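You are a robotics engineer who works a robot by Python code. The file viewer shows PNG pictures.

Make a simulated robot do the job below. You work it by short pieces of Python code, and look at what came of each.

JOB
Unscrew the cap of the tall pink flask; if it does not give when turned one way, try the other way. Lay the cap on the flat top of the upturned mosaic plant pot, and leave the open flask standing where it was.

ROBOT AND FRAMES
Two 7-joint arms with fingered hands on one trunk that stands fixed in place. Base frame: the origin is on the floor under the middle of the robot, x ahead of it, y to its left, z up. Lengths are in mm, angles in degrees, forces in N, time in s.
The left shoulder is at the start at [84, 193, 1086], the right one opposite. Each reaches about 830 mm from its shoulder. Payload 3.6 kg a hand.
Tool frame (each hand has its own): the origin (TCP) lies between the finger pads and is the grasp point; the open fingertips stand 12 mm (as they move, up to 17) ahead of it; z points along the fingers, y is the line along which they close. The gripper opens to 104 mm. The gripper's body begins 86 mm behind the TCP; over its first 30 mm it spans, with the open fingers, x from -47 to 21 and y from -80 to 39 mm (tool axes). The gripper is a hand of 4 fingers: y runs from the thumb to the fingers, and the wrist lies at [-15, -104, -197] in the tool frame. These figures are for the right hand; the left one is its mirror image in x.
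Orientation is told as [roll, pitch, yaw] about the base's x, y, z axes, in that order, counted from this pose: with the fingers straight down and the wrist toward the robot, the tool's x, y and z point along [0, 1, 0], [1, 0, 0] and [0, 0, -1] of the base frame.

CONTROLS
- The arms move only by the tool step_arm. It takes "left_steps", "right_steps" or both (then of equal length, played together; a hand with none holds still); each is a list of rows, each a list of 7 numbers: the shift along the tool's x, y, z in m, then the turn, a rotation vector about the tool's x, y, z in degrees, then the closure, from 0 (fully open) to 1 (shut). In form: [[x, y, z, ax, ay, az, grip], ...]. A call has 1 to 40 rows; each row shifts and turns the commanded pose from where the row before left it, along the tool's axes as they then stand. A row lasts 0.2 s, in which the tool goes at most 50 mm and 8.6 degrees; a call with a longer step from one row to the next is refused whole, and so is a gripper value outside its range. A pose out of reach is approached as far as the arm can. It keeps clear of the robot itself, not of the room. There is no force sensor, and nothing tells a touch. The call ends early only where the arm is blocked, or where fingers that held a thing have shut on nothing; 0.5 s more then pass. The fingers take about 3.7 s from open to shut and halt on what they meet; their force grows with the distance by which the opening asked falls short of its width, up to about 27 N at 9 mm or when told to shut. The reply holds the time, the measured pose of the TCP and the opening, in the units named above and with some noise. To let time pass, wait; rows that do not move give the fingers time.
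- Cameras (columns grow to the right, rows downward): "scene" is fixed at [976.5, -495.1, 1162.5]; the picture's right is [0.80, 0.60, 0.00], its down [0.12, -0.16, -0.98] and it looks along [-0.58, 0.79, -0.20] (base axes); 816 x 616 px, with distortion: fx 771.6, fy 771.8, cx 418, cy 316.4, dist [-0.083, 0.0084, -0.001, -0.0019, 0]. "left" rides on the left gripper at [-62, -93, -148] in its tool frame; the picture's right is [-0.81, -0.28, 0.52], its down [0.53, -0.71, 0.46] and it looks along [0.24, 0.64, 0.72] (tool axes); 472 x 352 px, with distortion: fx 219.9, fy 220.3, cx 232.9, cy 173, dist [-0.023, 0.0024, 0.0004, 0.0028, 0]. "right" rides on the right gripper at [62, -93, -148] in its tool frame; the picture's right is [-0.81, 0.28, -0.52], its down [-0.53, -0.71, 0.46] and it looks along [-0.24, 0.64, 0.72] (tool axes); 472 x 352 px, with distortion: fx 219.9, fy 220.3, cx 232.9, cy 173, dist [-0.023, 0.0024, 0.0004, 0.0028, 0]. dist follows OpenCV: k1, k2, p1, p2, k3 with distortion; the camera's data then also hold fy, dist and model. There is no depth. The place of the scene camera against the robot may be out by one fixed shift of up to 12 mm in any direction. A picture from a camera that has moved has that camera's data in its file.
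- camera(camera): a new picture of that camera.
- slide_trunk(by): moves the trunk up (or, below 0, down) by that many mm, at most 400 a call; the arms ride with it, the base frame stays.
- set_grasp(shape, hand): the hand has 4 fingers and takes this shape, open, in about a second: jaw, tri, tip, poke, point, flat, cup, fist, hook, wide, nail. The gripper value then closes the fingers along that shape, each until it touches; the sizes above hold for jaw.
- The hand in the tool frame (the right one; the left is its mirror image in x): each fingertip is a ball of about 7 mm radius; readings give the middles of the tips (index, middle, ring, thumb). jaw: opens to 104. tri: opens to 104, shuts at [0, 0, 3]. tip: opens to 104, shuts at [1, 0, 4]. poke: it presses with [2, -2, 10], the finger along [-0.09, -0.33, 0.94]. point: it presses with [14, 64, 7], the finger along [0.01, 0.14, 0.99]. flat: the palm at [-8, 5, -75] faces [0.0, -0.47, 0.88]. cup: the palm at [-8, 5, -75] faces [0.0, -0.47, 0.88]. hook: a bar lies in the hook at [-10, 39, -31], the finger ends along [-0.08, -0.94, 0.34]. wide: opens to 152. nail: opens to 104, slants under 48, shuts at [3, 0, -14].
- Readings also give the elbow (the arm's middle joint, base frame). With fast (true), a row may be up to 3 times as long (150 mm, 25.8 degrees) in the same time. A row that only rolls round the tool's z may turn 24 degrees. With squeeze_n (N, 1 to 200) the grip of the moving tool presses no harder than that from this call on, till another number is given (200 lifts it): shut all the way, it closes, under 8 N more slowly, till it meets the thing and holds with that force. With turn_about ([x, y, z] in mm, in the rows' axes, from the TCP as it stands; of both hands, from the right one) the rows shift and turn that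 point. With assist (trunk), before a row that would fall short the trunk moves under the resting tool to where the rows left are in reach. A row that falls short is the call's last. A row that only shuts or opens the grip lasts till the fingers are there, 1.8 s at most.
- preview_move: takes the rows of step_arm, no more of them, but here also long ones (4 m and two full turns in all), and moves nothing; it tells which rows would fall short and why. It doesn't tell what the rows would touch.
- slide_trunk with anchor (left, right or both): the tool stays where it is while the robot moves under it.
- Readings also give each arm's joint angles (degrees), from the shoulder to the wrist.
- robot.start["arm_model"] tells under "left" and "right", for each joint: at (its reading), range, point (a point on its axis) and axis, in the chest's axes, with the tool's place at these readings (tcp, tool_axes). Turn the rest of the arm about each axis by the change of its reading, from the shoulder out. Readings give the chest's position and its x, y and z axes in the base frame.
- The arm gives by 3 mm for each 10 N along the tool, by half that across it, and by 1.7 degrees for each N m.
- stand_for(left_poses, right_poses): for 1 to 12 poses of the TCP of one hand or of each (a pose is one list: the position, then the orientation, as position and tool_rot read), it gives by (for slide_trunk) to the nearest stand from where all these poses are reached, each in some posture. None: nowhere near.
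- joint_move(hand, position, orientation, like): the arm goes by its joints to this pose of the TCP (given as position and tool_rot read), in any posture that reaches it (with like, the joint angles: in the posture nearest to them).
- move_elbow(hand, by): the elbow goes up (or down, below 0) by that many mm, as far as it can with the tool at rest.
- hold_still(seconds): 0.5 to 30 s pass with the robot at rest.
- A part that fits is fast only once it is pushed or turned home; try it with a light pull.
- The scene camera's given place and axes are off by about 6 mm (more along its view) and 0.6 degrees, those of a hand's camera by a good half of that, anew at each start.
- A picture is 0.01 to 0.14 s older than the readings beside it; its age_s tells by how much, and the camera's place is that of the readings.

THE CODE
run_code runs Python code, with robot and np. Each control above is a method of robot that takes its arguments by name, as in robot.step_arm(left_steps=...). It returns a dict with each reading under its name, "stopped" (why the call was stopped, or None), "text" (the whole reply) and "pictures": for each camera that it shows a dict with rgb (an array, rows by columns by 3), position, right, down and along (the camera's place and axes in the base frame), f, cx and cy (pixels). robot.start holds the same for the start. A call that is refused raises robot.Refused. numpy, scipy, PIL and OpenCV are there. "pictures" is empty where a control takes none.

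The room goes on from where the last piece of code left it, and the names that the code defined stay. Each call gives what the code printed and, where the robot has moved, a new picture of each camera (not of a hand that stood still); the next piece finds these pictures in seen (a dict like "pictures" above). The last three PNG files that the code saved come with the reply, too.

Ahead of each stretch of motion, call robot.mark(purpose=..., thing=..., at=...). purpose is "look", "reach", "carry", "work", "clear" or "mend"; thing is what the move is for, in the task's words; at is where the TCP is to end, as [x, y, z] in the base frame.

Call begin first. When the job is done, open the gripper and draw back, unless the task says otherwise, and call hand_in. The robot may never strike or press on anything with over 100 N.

Request:
begin()

```text
The code runs in /workdir/runs/start0.
time_s: 0.0
left_position: [422.7, 238.5, 1131.5]
left_tool_rot: [0.0, 0.0, 0.0]
left_gripper_width: 103.7
left_shape: jaw
left_fingertips: [[-6.2, 57.4, 2.8], [11.3, 59.2, 4.4], [27.9, 60.4, -0.5], [0.5, -59.2, 1.5]]
left_joint angles: [130.4, 59.6, -42.7, 121.9, 87.9, -115.2, 55.6]
left_elbow: [257.7, 453.7, 1129.5]
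right_position: [450.6, -149.9, 1113.7]
right_tool_rot: [0.1, 0.1, -0.2]
right_gripper_width: 103.9
right_shape: jaw
right_fingertips: [[5.5, 58.7, 2.4], [-10.8, 59.2, 4.2], [-27.3, 58.8, 0.3], [0.1, -58.9, 1.1]]
right_joint angles: [136.2, 46.9, -56.3, 121.1, -96.7, 111.4, -111.9]
right_elbow: [303.9, -402.3, 1151.8]
trunk travel left (down, up): [-317.0, 219.0]
chest position: [67.8, -0.3, 1097.0]
chest axes: [[0.8348, -0.0002, -0.5506], [0.0002, 1.0, 0.0], [0.5506, -0.0001, 0.8348]]
at 0 s; pictures: scene, right, left
```

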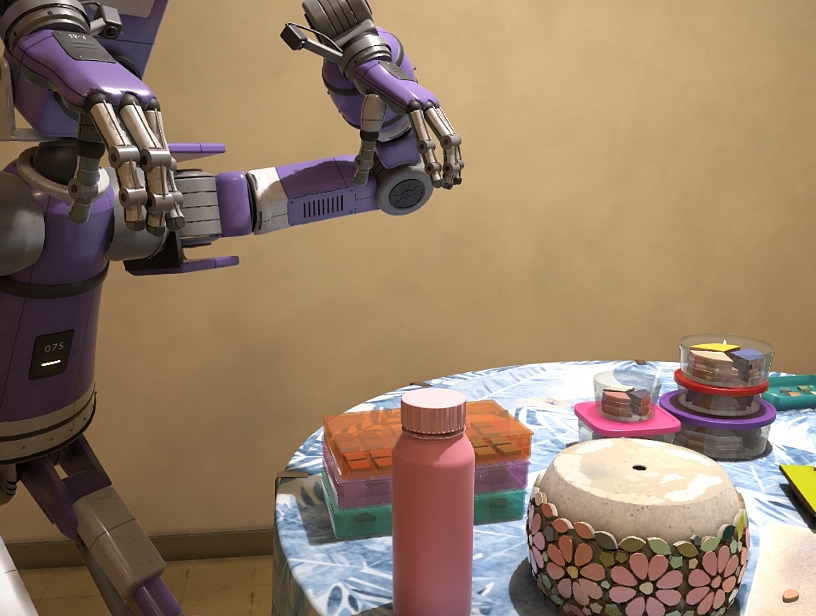

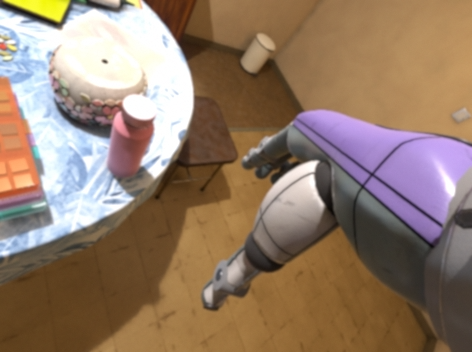

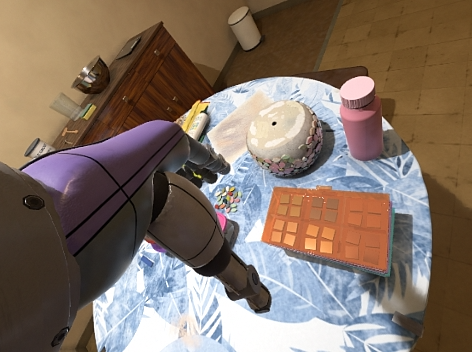

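```python
import numpy as np, cv2, json
from PIL import Image
S=robot.start
print(S.keys())
for k,v in S.items():
    if k not in('pictures','text'): print(k, v)
for k,p in S['pictures'].items():
    print(k,{a:(b if a!='rgb' else b.shape) for a,b in p.items()})
    im=Image.fromarray(p['rgb']); s=2 if k=='scene' else 3
    im.resize((im.width*s,im.height*s),Image.LANCZOS).save(f'{k}0.png')
```

```text
dict_keys(['stopped', 'text', 'time_s', 'left_position', 'left_tool_rot', 'left_gripper_width', 'left_shape', 'left_fingertips', 'left_joint angles', 'left_elbow', 'right_position', 'right_tool_rot', 'right_gripper_width', 'right_shape', 'right_fingertips', 'right_joint angles', 'right_elbow', 'trunk travel left (down, up)', 'chest position', 'chest axes', 'pictures', 'arm_model'])
stopped None
time_s 0.0
left_position [422.7, 238.5, 1131.5]
left_tool_rot [0.0, 0.0, 0.0]
left_gripper_width 103.7
left_shape jaw
left_fingertips [[-6.2, 57.4, 2.8], [11.3, 59.2, 4.4], [27.9, 60.4, -0.5], [0.5, -59.2, 1.5]]
left_joint angles [130.4, 59.6, -42.7, 121.9, 87.9, -115.2, 55.6]
left_elbow [257.7, 453.7, 1129.5]
right_position [450.6, -149.9, 1113.7]
right_tool_rot [0.1, 0.1, -0.2]
right_gripper_width 103.9
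right_shape jaw
right_fingertips [[5.5, 58.7, 2.4], [-10.8, 59.2, 4.2], [-27.3, 58.8, 0.3], [0.1, -58.9, 1.1]]
right_joint angles [136.2, 46.9, -56.3, 121.1, -96.7, 111.4, -111.9]
right_elbow [303.9, -402.3, 1151.8]
trunk travel left (down, up) [-317.0, 219.0]
chest position [67.8, -0.3, 1097.0]
chest axes [[0.8348, -0.0002, -0.5506], [0.0002, 1.0, 0.0], [0.5506, -0.0001, 0.8348]]
arm_model {'left': {'at': [130.38, 59.61, -42.71, 121.88, 87.87, -115.17, 55.62], 'range': [[-66.0, 170.0], [-23.0, 147.0], [-147.0, 147.0], [2.0, 144.0], [-164.0, 164.0], [-115.0, 115.0], [-172.0, 172.0]], 'point': [[20.0, 124.6, 0.0], [20.0, 192.6, 0.0], [56.1, 273.3, 30.7], [139.3, 451.7, 129.6], [127.3, 399.0, 209.7], [82.4, 252.7, 331.9], [134.2, 252.7, 313.5]], 'axis': [[0.0, -1.0, 0.0], [-0.6479, 0.0, 0.7617], [-0.3854, -0.8626, -0.3278], [0.9223, -0.3717, -0.1061], [0.2293, 0.747, -0.6241], [-0.2768, -0.5647, -0.7775], [-0.9421, 0.0, 0.3354]], 'slides': [False, False, False, False, False, False, False], 'tcp': [278.2, 237.7, 224.8], 'tool_axes': [[0.0, 1.0, 0.0], [0.8348, 0.0, 0.5506], [0.5506, 0.0, -0.8348]]}, 'right': {'at': [136.15, 46.88, -56.32, 121.07, -96.68, 111.35, -111.86], 'range': [[-66.0, 170.0], [-23.0, 147.0], [-147.0, 147.0], [2.0, 144.0], [-164.0, 164.0], [-115.0, 115.0], [-172.0, 172.0]], 'point': [[20.0, -124.6, 0.0], [20.0, -192.6, 0.0], [64.3, -260.9, 46.1], [168.3, -403.8, 177.8], [159.6, -333.8, 243.9], [115.2, -164.6, 332.0], [167.0, -164.6, 313.6]], 'axis': [[0.0, -1.0, 0.0], [0.7212, 0.0, -0.6927], [0.4735, -0.7299, 0.493], [-0.8805, -0.3791, 0.2845], [-0.2266, 0.8639, 0.4498], [-0.311, 0.3735, -0.8739], [0.9421, 0.0002, -0.3352]], 'slides': [False, False, False, False, False, False, False], 'tcp': [311.0, -149.5, 224.9], 'tool_axes': [[0.0002, 1.0, 0.0012], [0.8347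, -0.0009, 0.5507], [0.5507, 0.0009, -0.8347]]}}
scene {'position': array([ 976.5, -495.1, 1162.5]), 'right': array([0.8036, 0.5952, 0.    ]), 'down': array([ 0.1201, -0.1621, -0.9794]), 'along': array([-0.583 ,  0.7871, -0.2017]), 'f': 771.6, 'cx': 418.0, 'cy': 316.4, 'fy': 771.8, 'dist': array([-0.083 ,  0.0084, -0.001 , -0.0019,  0.    ]), 'model': 'radial', 'age_s': 0.105, 'rgb': (616, 816, 3)}
right {'position': array([ 359.6,  -86.9, 1261.7]), 'right': array([ 0.2741, -0.8113,  0.5164]), 'down': array([-0.715 , -0.531 , -0.4548]), 'along': array([ 0.6432, -0.2447, -0.7256]), 'f': 219.9, 'cx': 232.9, 'cy': 173.0, 'fy': 220.3, 'dist': array([-0.023 ,  0.0024,  0.0004,  0.0028,  0.    ]), 'model': 'radial', 'age_s': 0.108, 'rgb': (352, 472, 3)}
left {'position': array([ 331.5,  176.2, 1279.6]), 'right': array([-0.2743, -0.8106, -0.5174]), 'down': array([-0.7137,  0.5322, -0.4555]), 'along': array([ 0.6446,  0.2443, -0.7245]), 'f': 219.9, 'cx': 232.9, 'cy': 173.0, 'fy': 220.3, 'dist': array([-0.023 ,  0.0024,  0.0004,  0.0028,  0.    ]), 'model': 'radial', 'age_s': 0.088, 'rgb': (352, 472, 3)}
at 0 s; pictures: scene0.png, right0.png, left0.png
```

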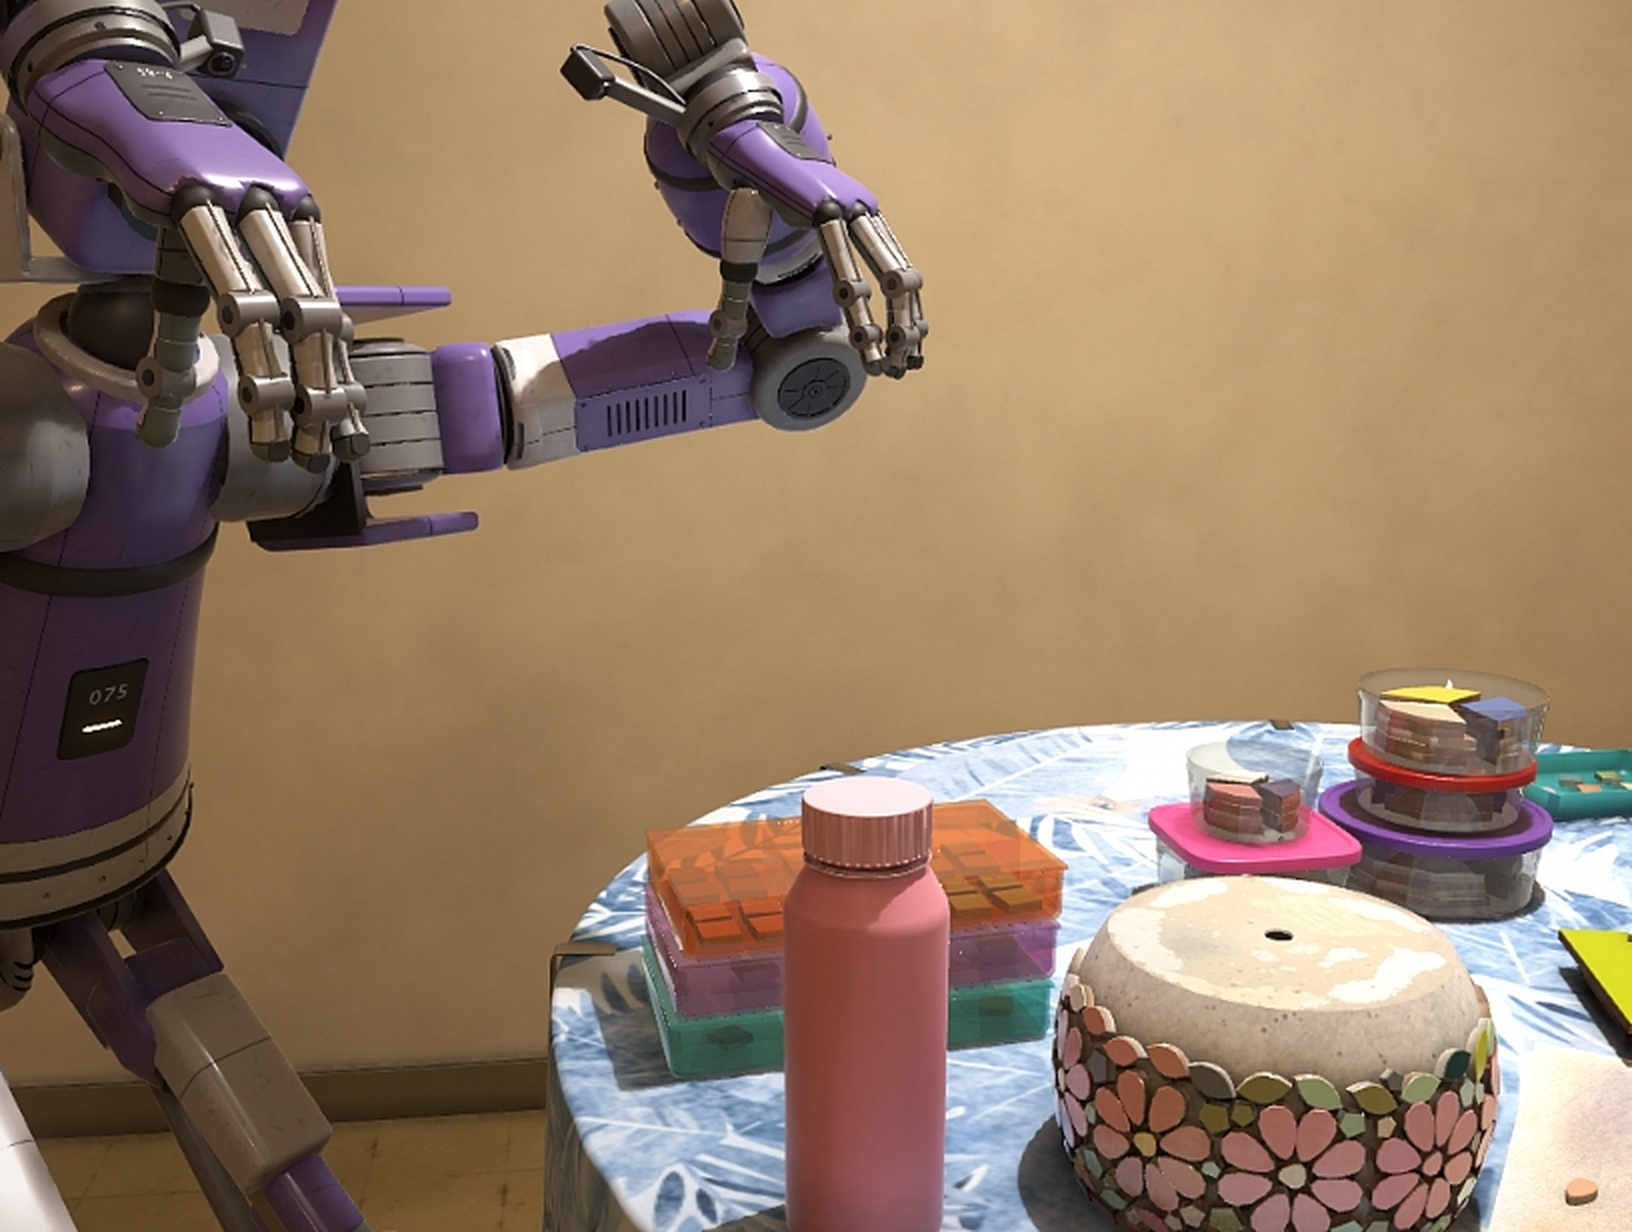

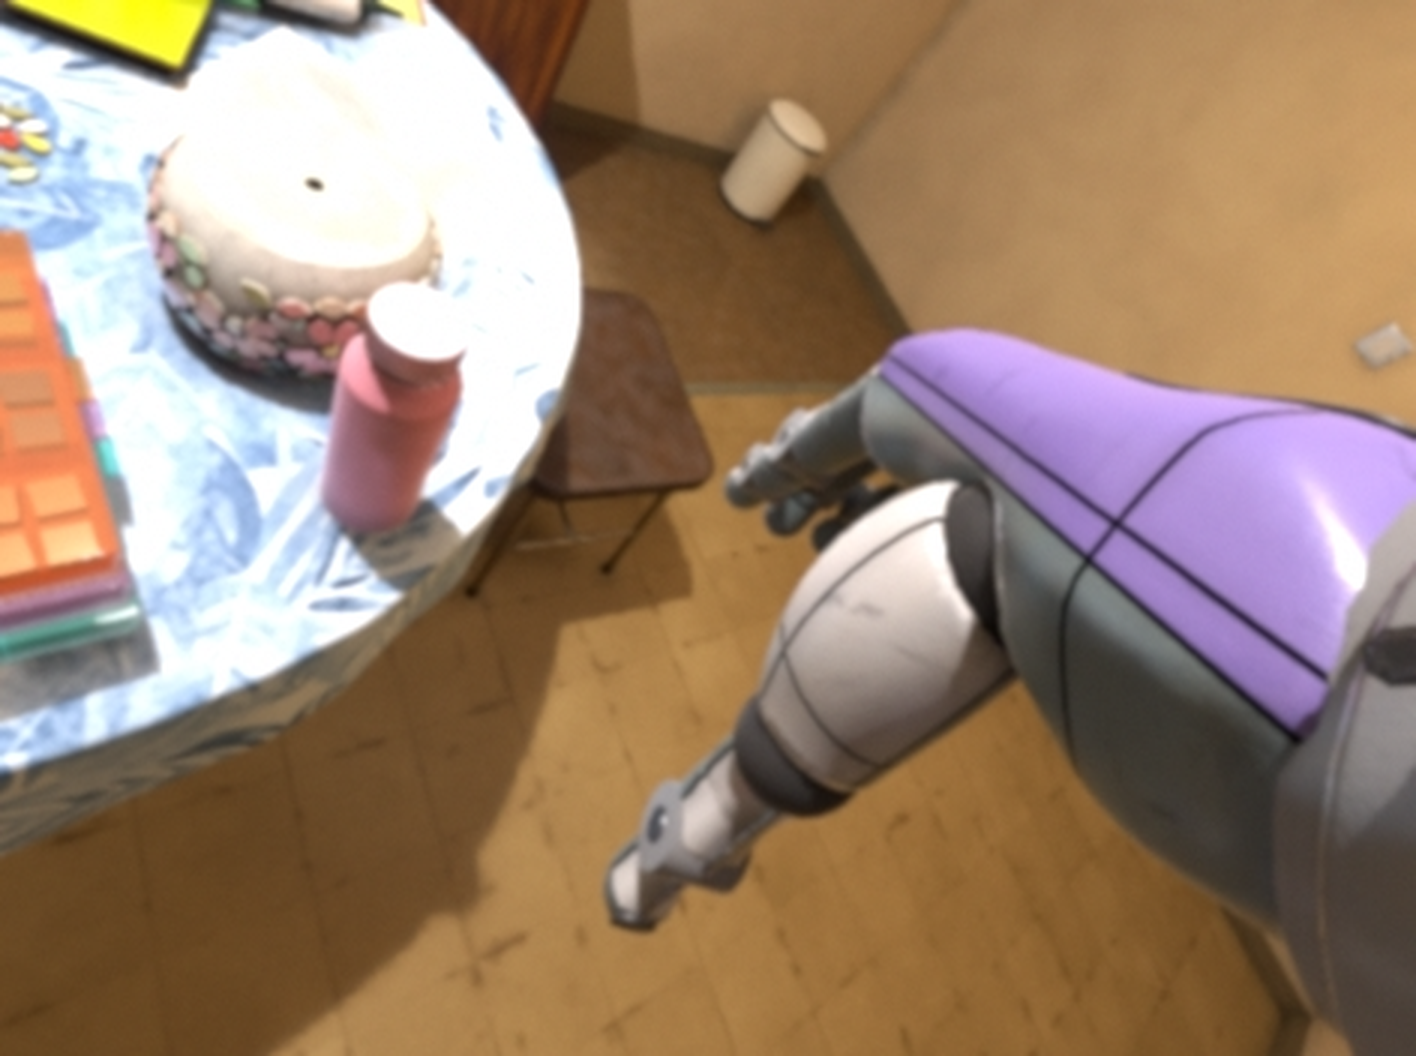

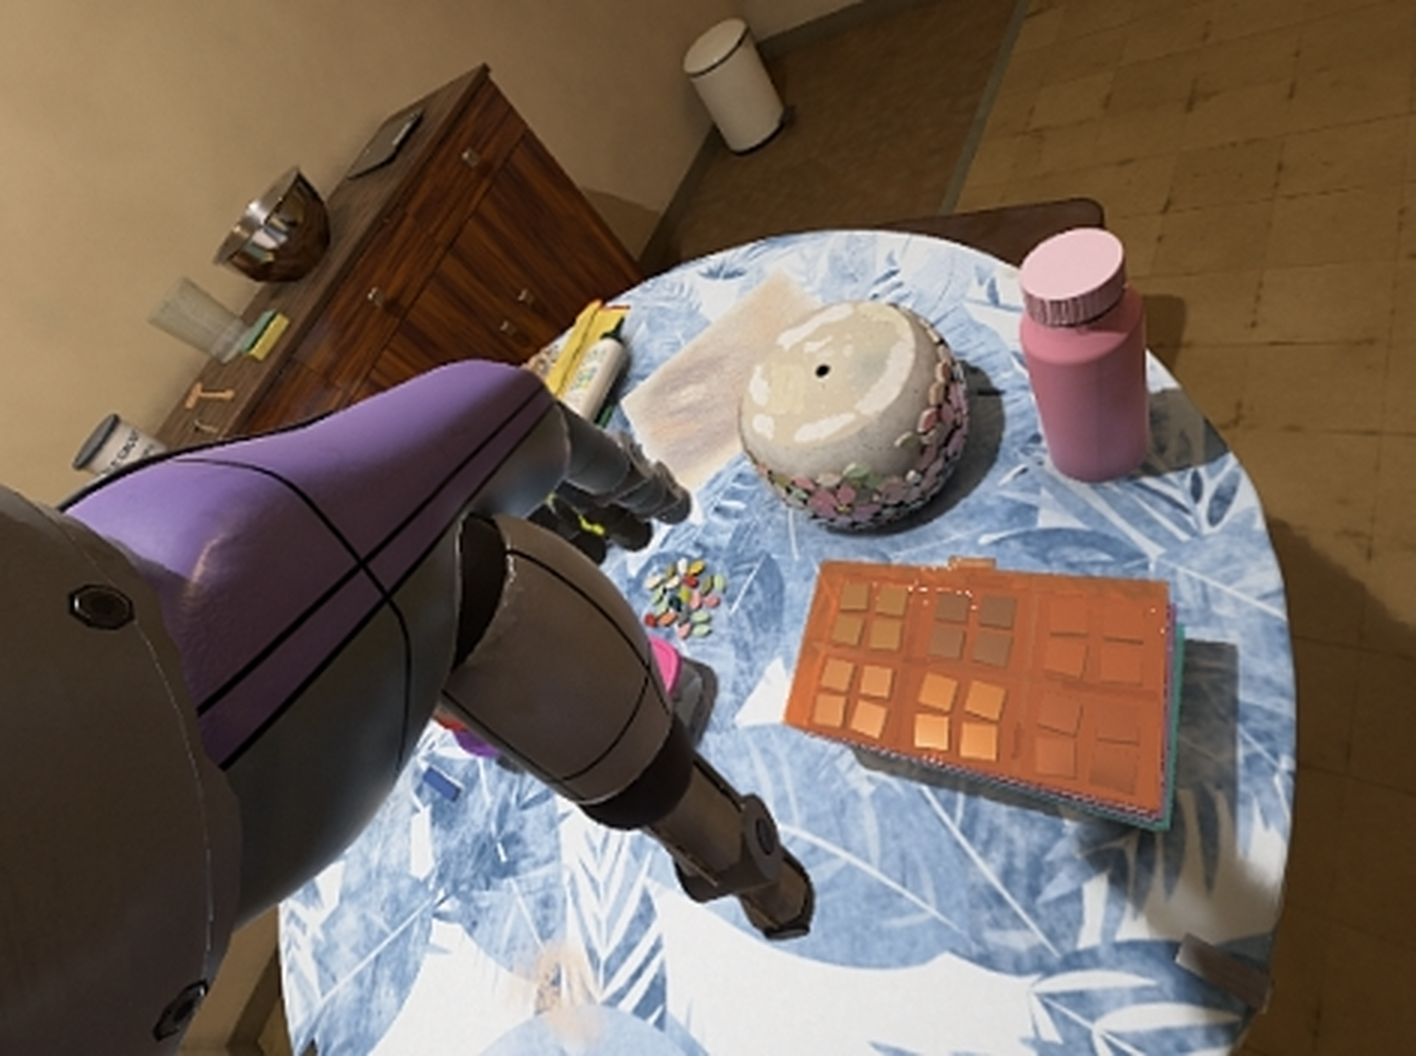

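```python
from scipy.spatial.transform import Rotation as Rot
from scipy.optimize import least_squares
def Kmat(p): return np.array([[p['f'],0,p['cx']],[0,p['fy'],p['cy']],[0,0,1.]])
def Rcam(p):
    R=np.stack([p['right'],p['down'],p['along']],1); U,_,V=np.linalg.svd(R); return U@V
def ray(p,u,v):
    n=cv2.undistortPoints(np.array([[[u,v]]],float),Kmat(p),np.array(p['dist']))[0,0]
    d=Rcam(p)@np.array([n[0],n[1],1]); return np.array(p['position'],float),d/np.linalg.norm(d)
def proj(p,X):
    X=np.atleast_2d(np.array(X,float)); c=(X-p['position'])@Rcam(p)
    return cv2.projectPoints(c,np.zeros(3),np.zeros(3),Kmat(p),np.array(p['dist']))[0][:,0]
def tri(rs):
    A=np.zeros((3,3));b=np.zeros(3)
    for o,d in rs:
        M=np.eye(3)-np.outer(d,d);A+=M;b+=M@o
    X=np.linalg.solve(A,b)
    return X,[round(float(np.linalg.norm(np.cross(X-o,d))),1) for o,d in rs]
def onz(p,u,v,z):
    o,d=ray(p,u,v); return o+d*(z-o[2])/d[2]
def crop(p,box,s,name,pts=None,gain=1):
    a=p['rgb'] if isinstance(p,dict) else p
    im=Image.fromarray(a).crop(box); im=im.resize((im.width*s,im.height*s),Image.BICUBIC)
    a=np.array(im)
    if gain!=1: a=(255*(a/255.)**(1/gain)).astype(np.uint8)
    if pts is not None:
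        for (u,v) in pts:
            cv2.circle(a,(int(round((u-box[0]+.5)*s-.5)),int(round((v-box[1]+.5)*s-.5))),1,(0,255,0),-1)
    Image.fromarray(a).save(name)
P0=S['pictures']
def dn(x,s): return (np.array(x)+.5)/s-.5
for n,a,b,c in [('cap',(867,797),(417,321),(1072,263)),('hole',(1278,935),(314,184),(823,371))]:
    rs=[ray(P0['scene'],*dn(a,2)),ray(P0['right'],*dn(b,3)),ray(P0['left'],*dn(c,3))]
    print(n,tri(rs),tri(rs[1:]),tri(rs[:2]),tri([rs[0],rs[2]]))
crop(P0['scene'],(360,370,510,616),5,'a.png')
crop(P0['right'],(90,80,170,190),10,'b.png',gain=.5)
crop(P0['left'],(320,65,400,175),10,'c.png')
```

```text
cap (array([622.62799082,  11.59498195, 965.75487818]), [4.5, 5.9, 5.5]) (array([631.33800699,  12.45952907, 958.37582118]), [4.2, 4.2]) (array([623.51562226,   7.07536039, 969.08734544]), [3.4, 3.4]) (array([617.48319521,  15.6134337 , 964.30865375]), [2.7, 2.7])
hole (array([750.50051982, 156.38323098, 885.86954836]), [3.2, 7.3, 6.1]) (array([764.8817456 , 160.56663038, 873.94282742]), [5.1, 5.1]) (array([751.3068722 , 149.54380322, 890.33199692]), [2.8, 2.8]) (array([746.34901833, 160.74162364, 883.52693293]), [0.9, 0.9])
at 0 s; pictures: a.png, b.png, c.png
```

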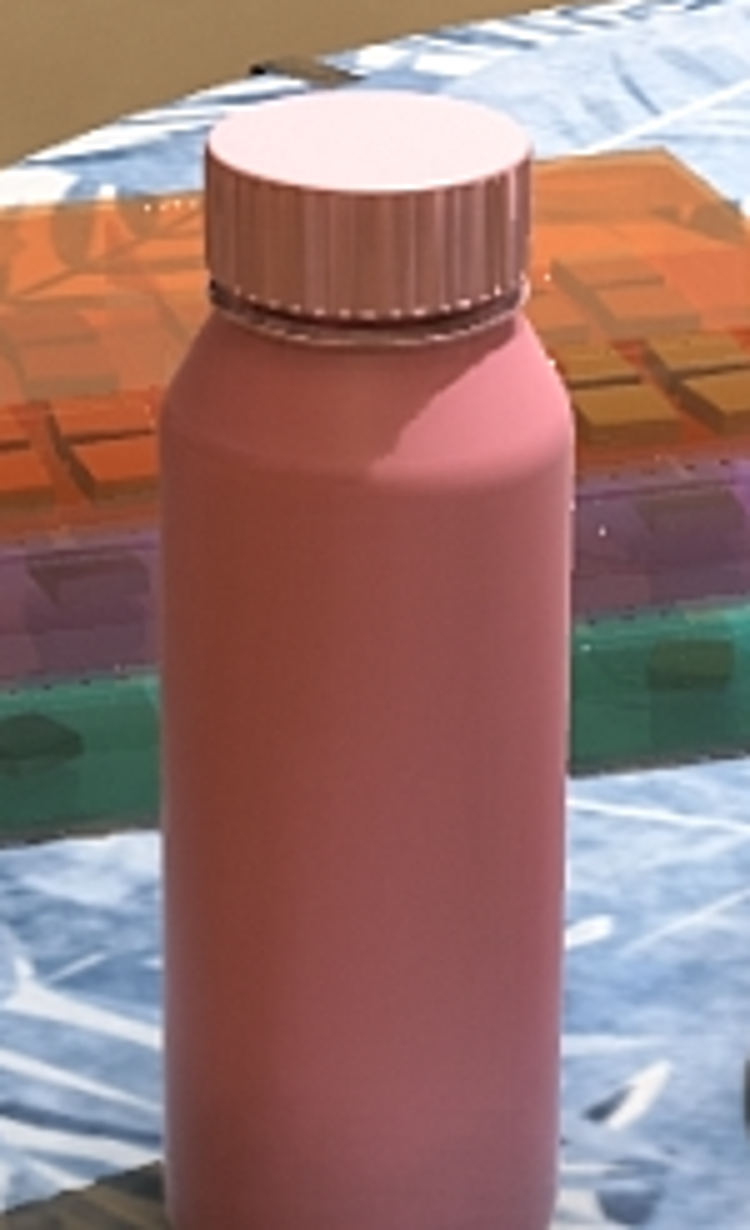

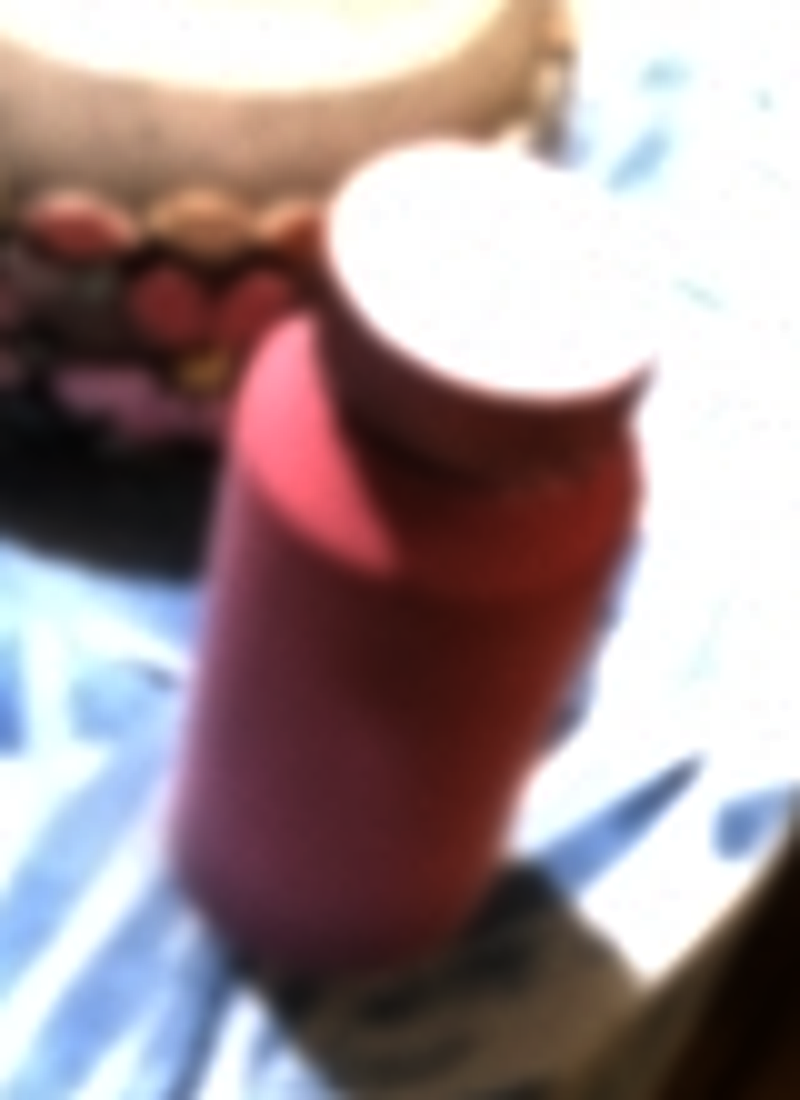

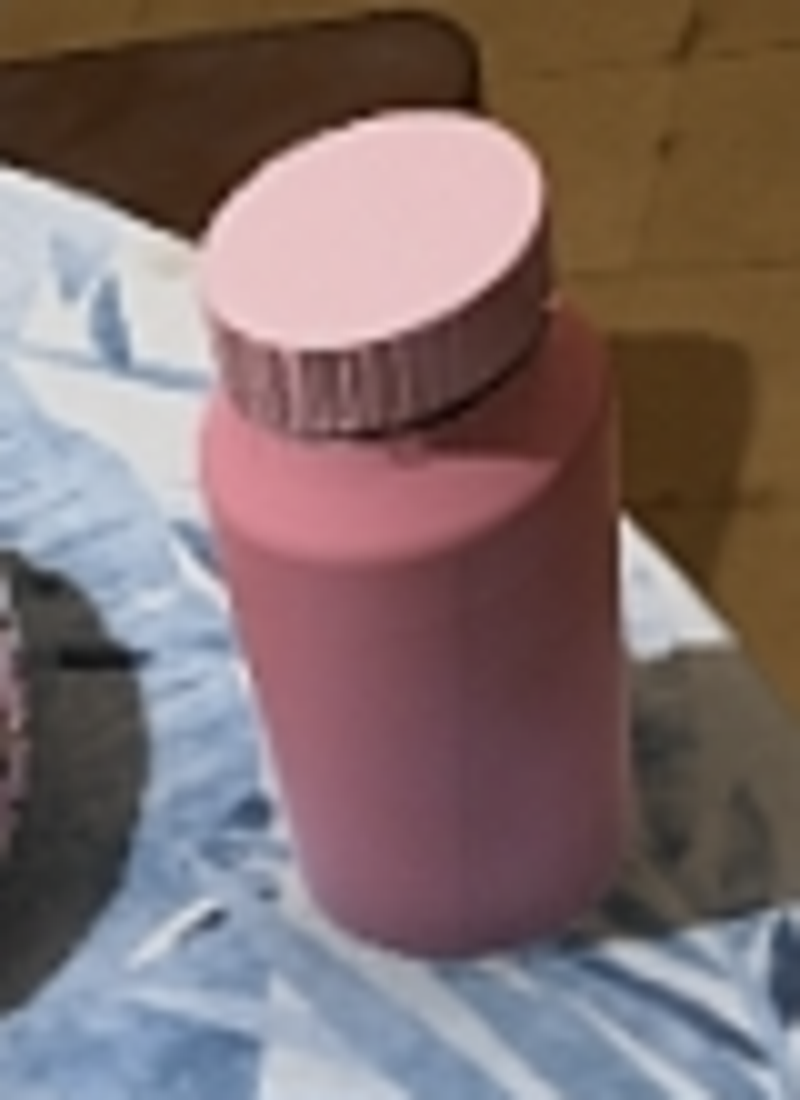

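```python
R0=np.array([[0,1,0],[1,0,0],[0,0,-1.]]).T
def rpy2R(r): return Rot.from_euler('xyz',r,degrees=True).as_matrix()@R0
def R2rpy(R): return Rot.from_matrix(R@R0.T).as_euler('xyz',degrees=True)
def pose(rd,h): return np.array(rd[h+'_position'],float),rpy2R(rd[h+'_tool_rot'])
def tips(rd,h):
    p,R=pose(rd,h); return p+np.array(rd[h+'_fingertips'])@R.T
tr,tl=tips(S,'right'),tips(S,'left')
print(proj(P0['scene'],tr),proj(P0['scene'],tl))
crop(P0['scene'],(50,150,200,250),8,'a.png',proj(P0['scene'],tr),1.4)
crop(P0['scene'],(335,120,485,220),8,'b.png',proj(P0['scene'],tl),1.4)
crop(P0['left'],(160,130,290,330),5,'c1.png',proj(P0['left'],tl),1.8)
crop(P0['right'],(190,120,320,320),5,'c2.png',proj(P0['right'],tr),1.3)
Image.fromarray(np.hstack([np.array(Image.open('c1.png')),np.array(Image.open('c2.png'))])).save('c.png')
import os; os.remove('c1.png'); os.remove('c2.png')
```

```text
[[189.03966173 230.33108667]
 [170.82634755 234.70157801]
 [150.27824743 231.05702334]
 [ 94.92867817 221.63275407]] [[448.1338315  188.36820266]
 [458.03894344 189.35627907]
 [466.85516683 184.67966755]
 [372.44377445 184.89547981]]
at 0 s; pictures: a.png, b.png, c.png
```

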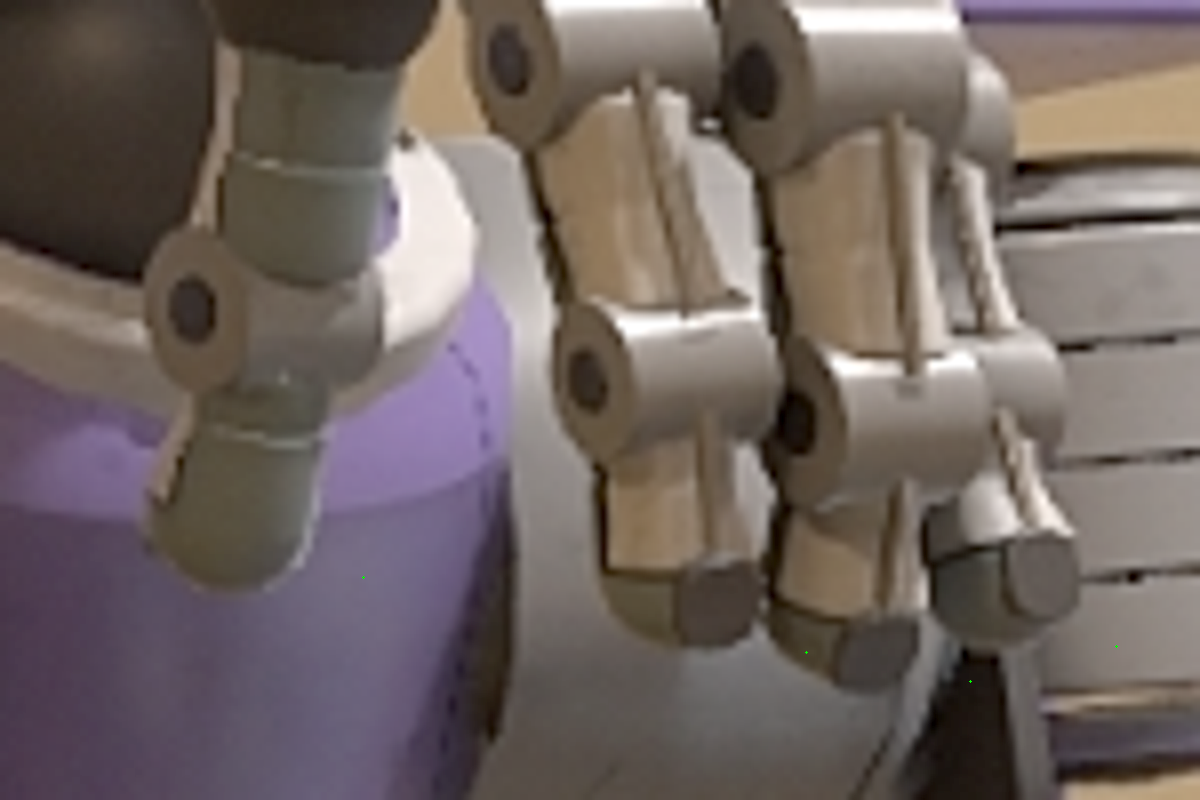

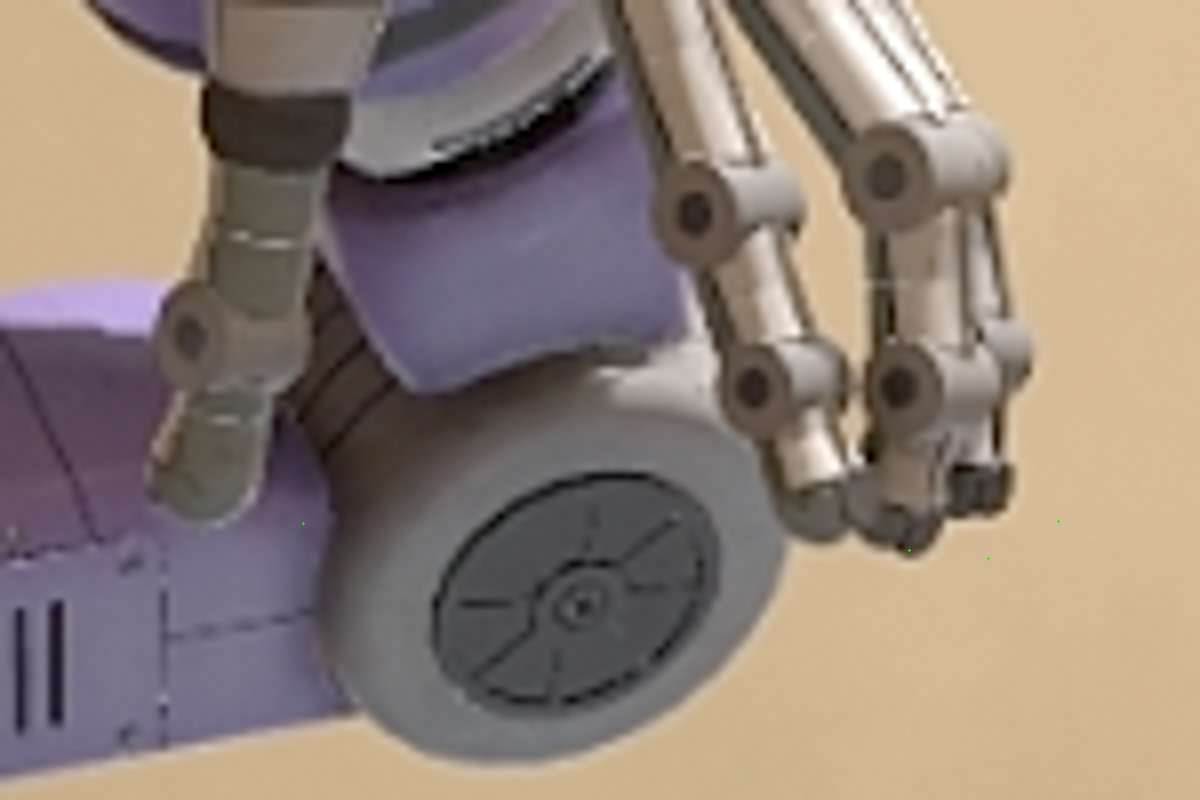

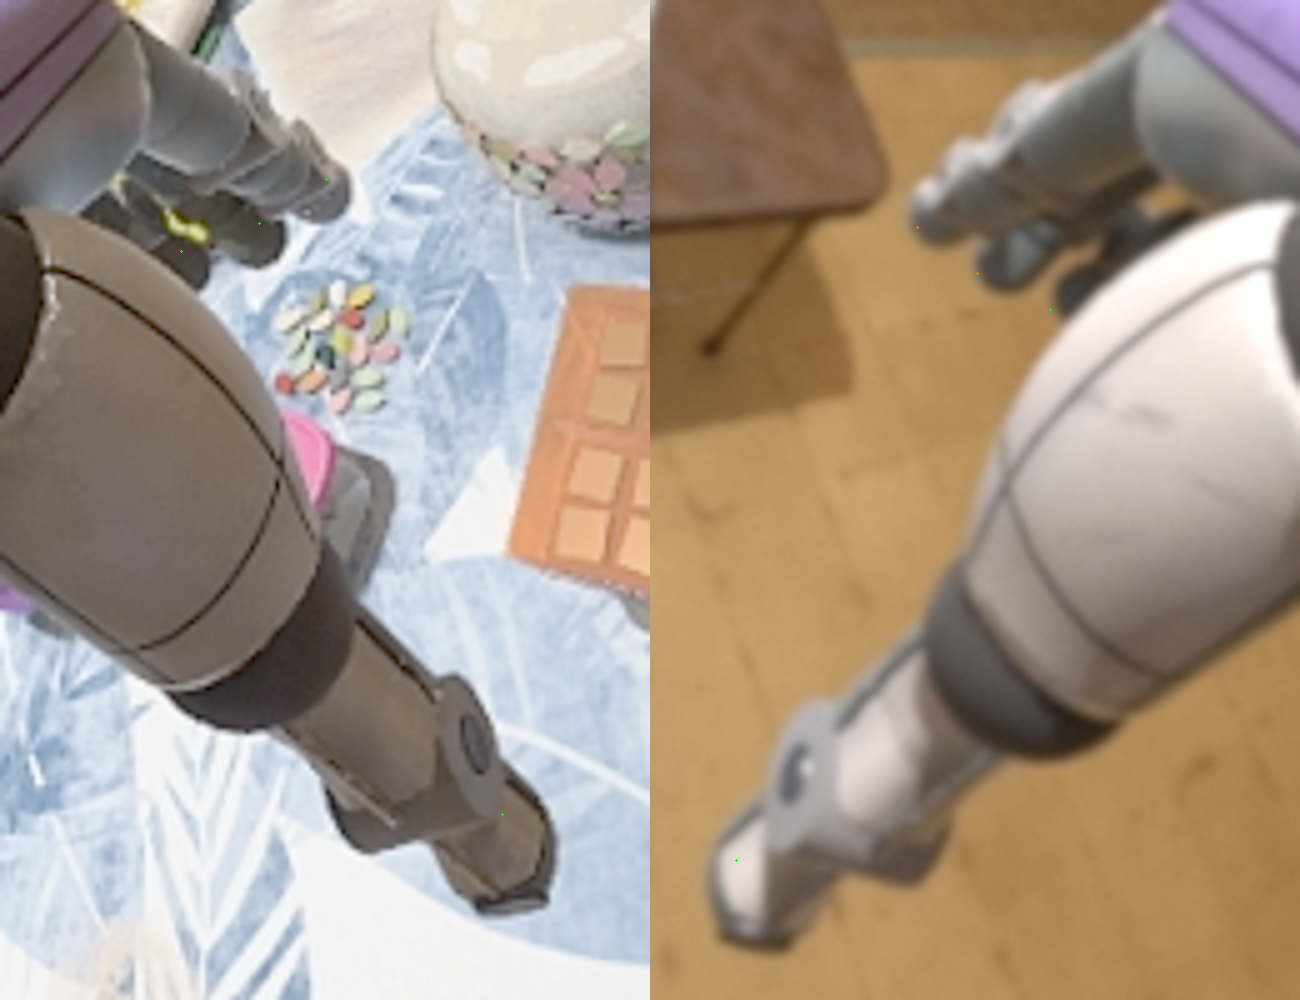

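```python
crop(P0['scene'],(260,370,560,560),5,'a.png',None,1.2)
crop(P0['left'],(240,165,440,345),6,'b.png',None,1.2)
crop(P0['right'],(0,60,120,260),6,'c.png',None,.7)
```

```text
at 0 s; pictures: a.png, b.png, c.png
```

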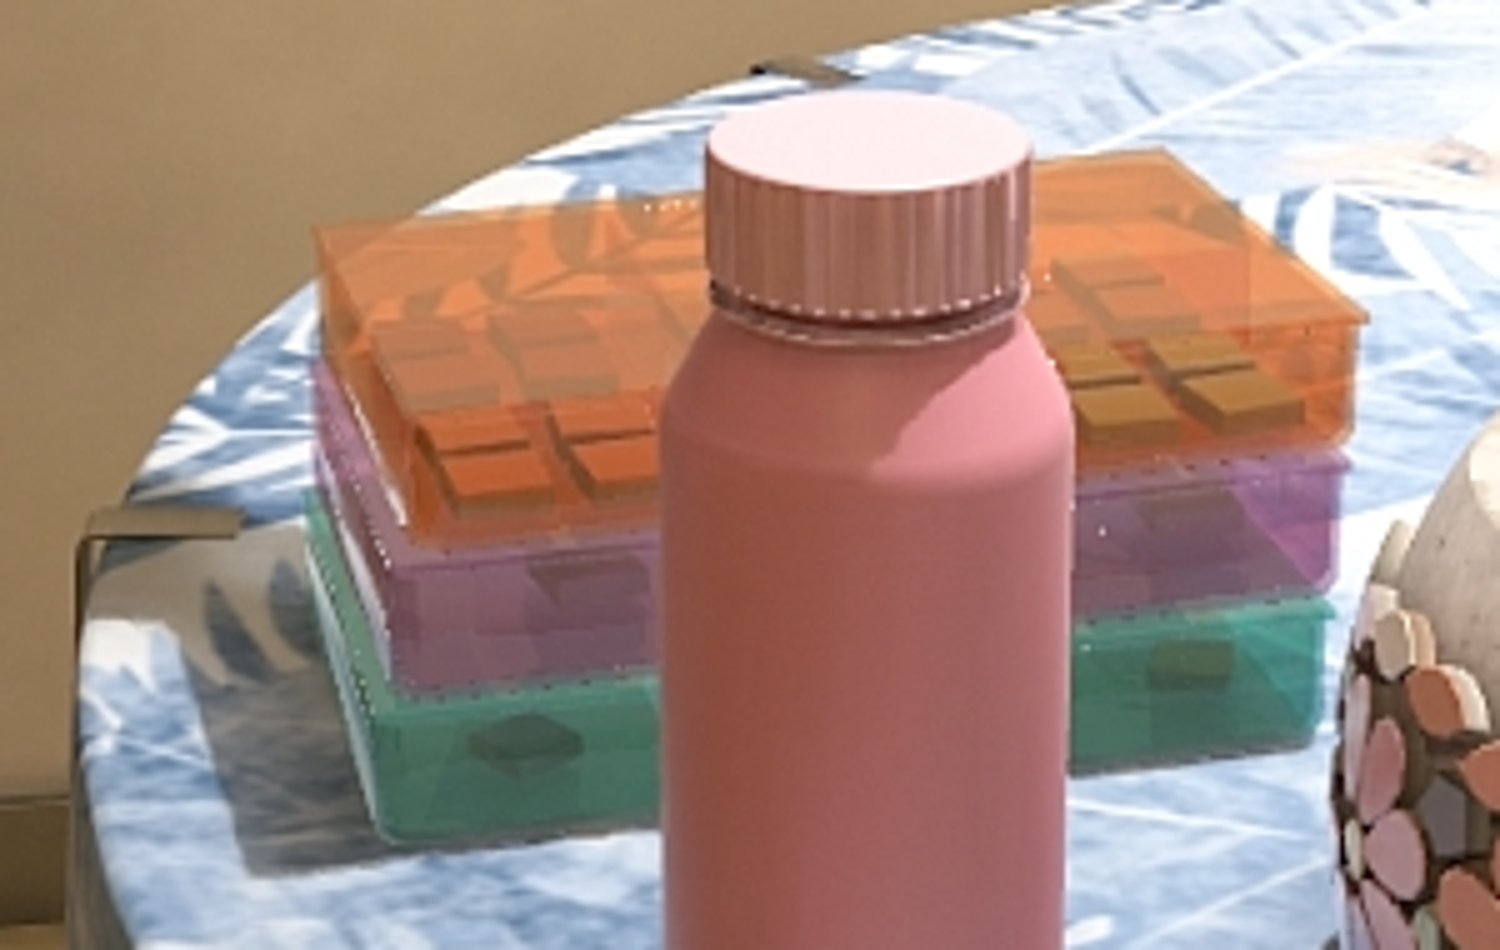

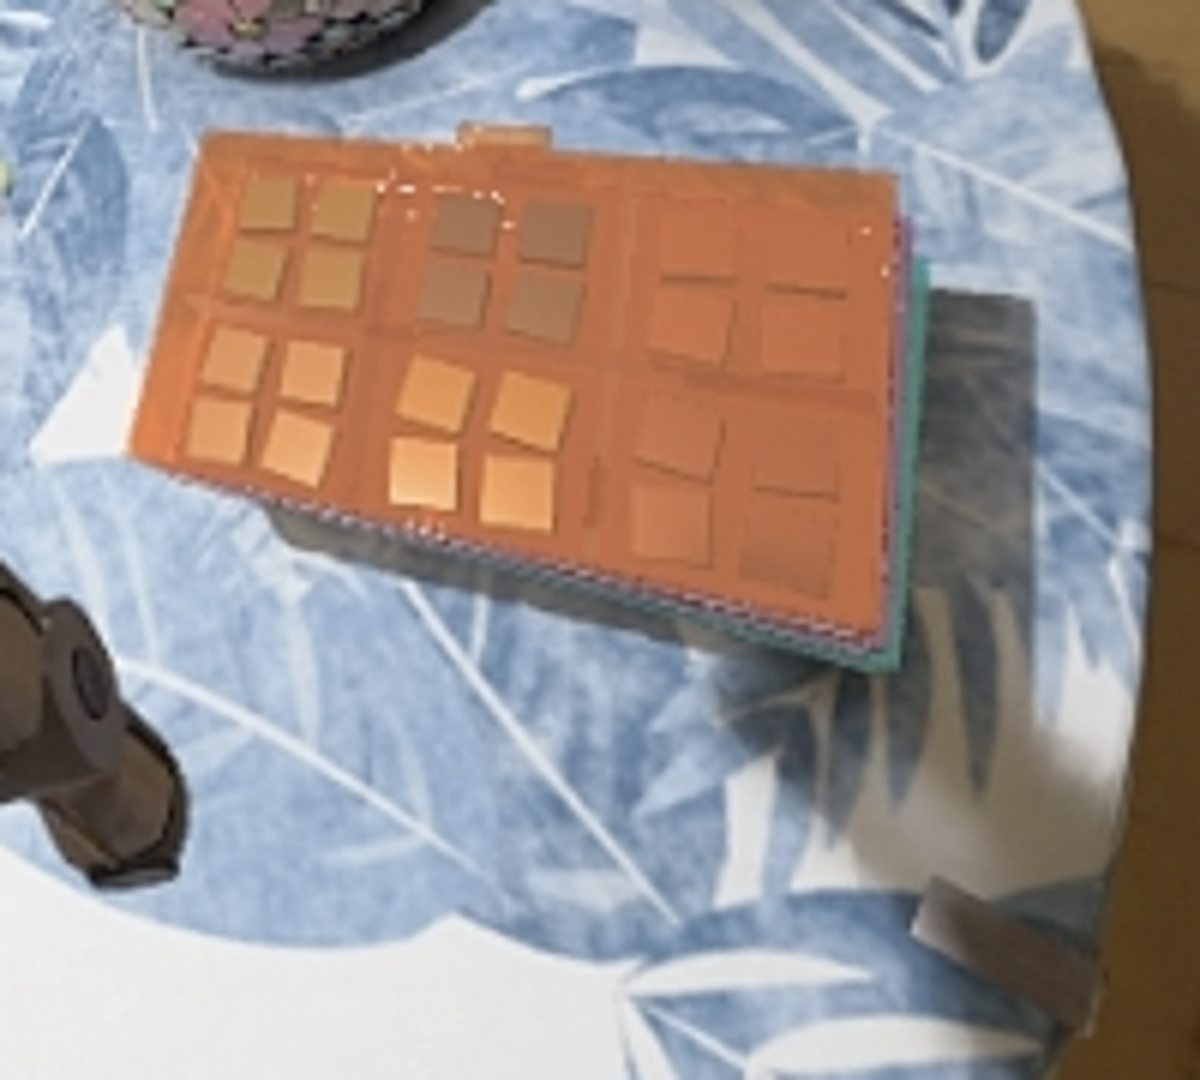

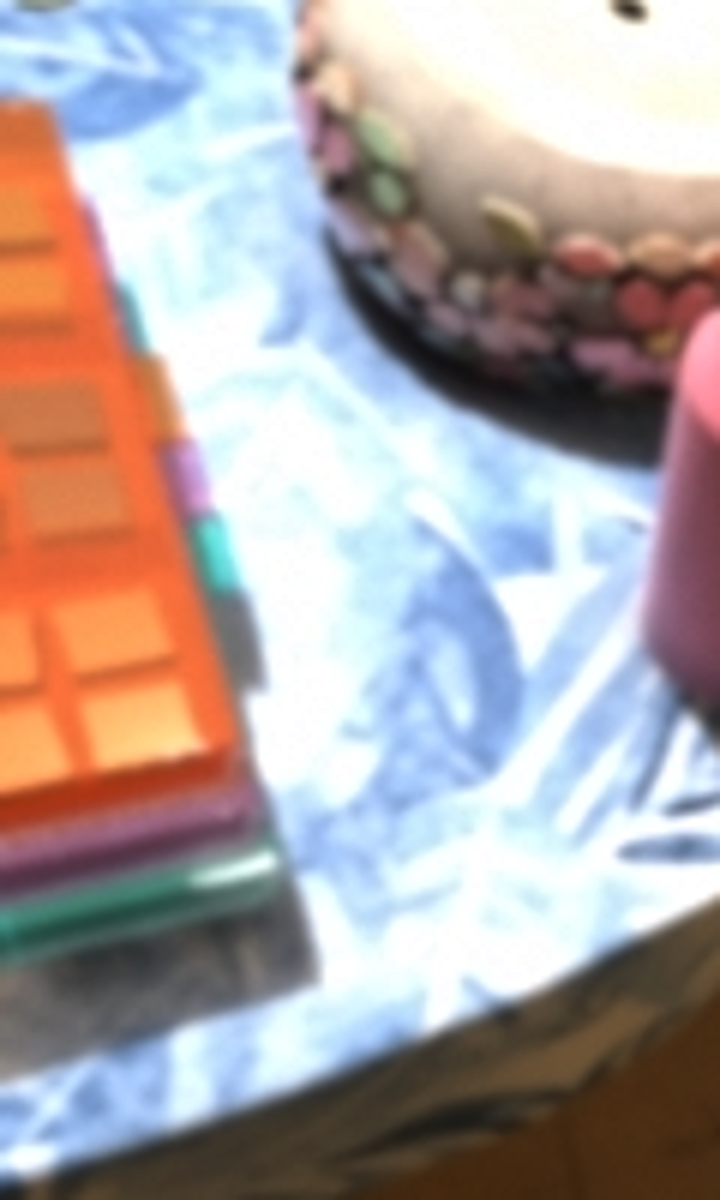

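```python
def uc(pt,box,s): return dn(pt,s)+np.array(box[:2])
CAL={'scene':np.zeros(6),'left':np.zeros(6),'right':np.zeros(6)}
def corr(p,c):
    R=Rcam(p); q=dict(p); q['position']=np.array(p['position'],float)+R@c[:3]
    R2=R@Rot.from_rotvec(c[3:],degrees=True).as_matrix(); q['right'],q['down'],q['along']=R2.T
    return q
# obs: (cam name, picture, landmark name or xyz, uv, sigma)
OBS=[]
for X,pt in zip(tr,[(1000,577),(843,612),(678,572),(232,510)]): OBS.append(('scene',P0['scene'],X,uc(pt,(50,150),8),1.3))
for X,pt in zip(tl,[(813,495),(895,505),(968,470),(207,476)]): OBS.append(('scene',P0['scene'],X,uc(pt,(335,120),8),1.0))
for X,pt in zip(tl,[(322,192),(258,238),(183,263),(503,853)]): OBS.append(('left',P0['left'],X,uc(pt,(160,130),5),1.5))
for X,pt in zip(tr,[(288,215),(357,263),(435,297),(110,890)]): OBS.append(('right',P0['right'],X,uc(pt,(190,120),5),1.5))
def add(n,s=None,l=None,r=None,sg=1):
    if s is not None: OBS.append(('scene',P0['scene'],n,s,.7*sg))
    if l is not None: OBS.append(('left',P0['left'],n,l,.5*sg))
    if r is not None: OBS.append(('right',P0['right'],n,r,.7*sg))
sb,lb,rb=(260,370),(240,165),(0,60)
add('cap',uc((869,140),sb,5),uc((374,229),(320,65),10),uc((492,268),(90,80),10))
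add('hole',dn((1278,935),2),dn((823,371),3),dn((314,184),3))
add('b1',uc((1370,315),sb,5),uc((205,131),lb,6),uc((52,100),rb,6))
add('b2',uc((1163,148),sb,5),uc((128,455),lb,6))
add('b3',uc((311,227),sb,5),uc((880,635),lb,6))
add('b4',uc((405,418),sb,5),uc((898,175),lb,6),uc((237,745),rb,6),sg=2)
add('clip1',uc((240,512),sb,5),uc((912,930),lb,6),sg=3)
add('shadow',uc((246,878),sb,5),uc((1036,298),lb,6),uc((320,985),rb,6),sg=2)
add('bin',None,dn((716,47),3),dn((799,126),3),sg=1.5)
add('chair',None,dn((1098,203),3),dn((708,482),3),sg=3)
def BA(OBS,verbose=True):
    names=sorted({o[2] for o in OBS if isinstance(o[2],str)})
    X0=[tri([ray(corr(o[1],CAL[o[0]]),*o[3]) for o in OBS if isinstance(o[2],str) and o[2]==n])[0] for n in names]
    cams=['scene','left','right']
    sig={'scene':np.array([7,7,9,.45,.45,.45]),'left':np.array([2.2,2.2,2.8,.25,.25,.25])}; sig['right']=sig['left']
    def f(x):
        c={k:x[6*i:6*i+6] for i,k in enumerate(cams)}; L=dict(zip(names,x[18:].reshape(-1,3)))
        r=[c[k]/sig[k] for k in cams]
        for k,p,n,uv,s in OBS:
            r.append((proj(corr(p,c[k]),L[n] if isinstance(n,str) else n)[0]-uv)/s)
        return np.concatenate(r)
    s=least_squares(f,np.concatenate([CAL[k] for k in cams]+X0),loss='soft_l1',f_scale=1.5)
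    cov=np.linalg.inv(s.jac.T@s.jac); sd=np.sqrt(np.diag(cov))
    for i,k in enumerate(cams): CAL[k]=s.x[6*i:6*i+6]; print(k,CAL[k].round(2))
    L=dict(zip(names,s.x[18:].reshape(-1,3)))
    for i,n in enumerate(names): print(n,L[n].round(1),sd[18+3*i:21+3*i].round(1))
    if verbose:
        for o,r in zip(OBS,f(s.x)[18:].reshape(-1,2)): print(o[0],o[2] if isinstance(o[2],str) else 'tip',(r*o[4]).round(1),end='; ')
    return L
np.set_printoptions(suppress=True,linewidth=160)
L=BA(OBS)
```

```text
scene [ 1.22  4.34  4.68 -0.15  0.8   0.04]
left [-0.22 -2.87  1.46  0.14  0.06 -0.16]
right [-2.58  1.24  6.32 -0.01 -0.57 -0.09]
b1 [609.9 236.2 858.5] [1.3 1.6 1.4]
b2 [512.5 311.7 859.1] [1.3 1.6 1.4]
b3 [378.8 145.  857.7] [1.2 1.2 1.4]
b4 [476.7  67.5 858. ] [1.5 1.5 1.7]
bin [2838.1 -174.2  406.1] [155.   18.1  53.5]
cap [628.5  12.9 960.9] [1.3 1.2 1. ]
chair [1159.6 -335.6  459.3] [49.2 27.9 49.5]
clip1 [321.4 177.5 759.7] [2.3 2.6 3.5]
hole [757.2 158.8 879.8] [1.5 1.7 1.4]
shadow [455.1  38.  759.6] [1.7 1.7 2.1]
scene tip [-0.7 -0.3]; scene tip [ 0.3 -0.4]; scene tip [0.  0.7]; scene tip [ 0.2 -0.1]; scene tip [0.2 0.3]; scene tip [-0.1  0.1]; scene tip [-0.3 -0.1]; scene tip [-0.1 -0.6]; left tip [0.6 0.9]; left tip [0.1 0.4]; left tip [-0.7  0.9]; left tip [-0.2 -1.4]; right tip [1.  0.9]; right tip [-0.7  0.8]; right tip [-1.   1.3]; right tip [ 0.2 -2.8]; scene cap [-0.1 -0.1]; left cap [-0.2  0. ]; right cap [0.2 0.3]; scene hole [-0.1  0.1]; left hole [-0.1 -0.1]; right hole [-0.1 -0. ]; scene b1 [0.  0.2]; left b1 [ 0.  -0.4]; right b1 [-0.5  0. ]; scene b2 [-0.1  0.1]; left b2 [-0.1 -0. ]; scene b3 [ 0.3 -0. ]; left b3 [0.2 0. ]; scene b4 [0.6 0. ]; left b4 [ 0.5 -0. ]; right b4 [-0.2 -0.1]; scene clip1 [ 0.6 -0. ]; left clip1 [0.3 0.1]; scene shadow [ 0.1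 -0. ]; left shadow [0.1 0.2]; right shadow [ 0.2 -0.1]; left bin [-0. -0.]; right bin [-0.1  0.1]; left chair [0.5 0.8]; right chair [ 1.2 -2. ];
at 0 s; pictures: none, as the robot has not moved
```

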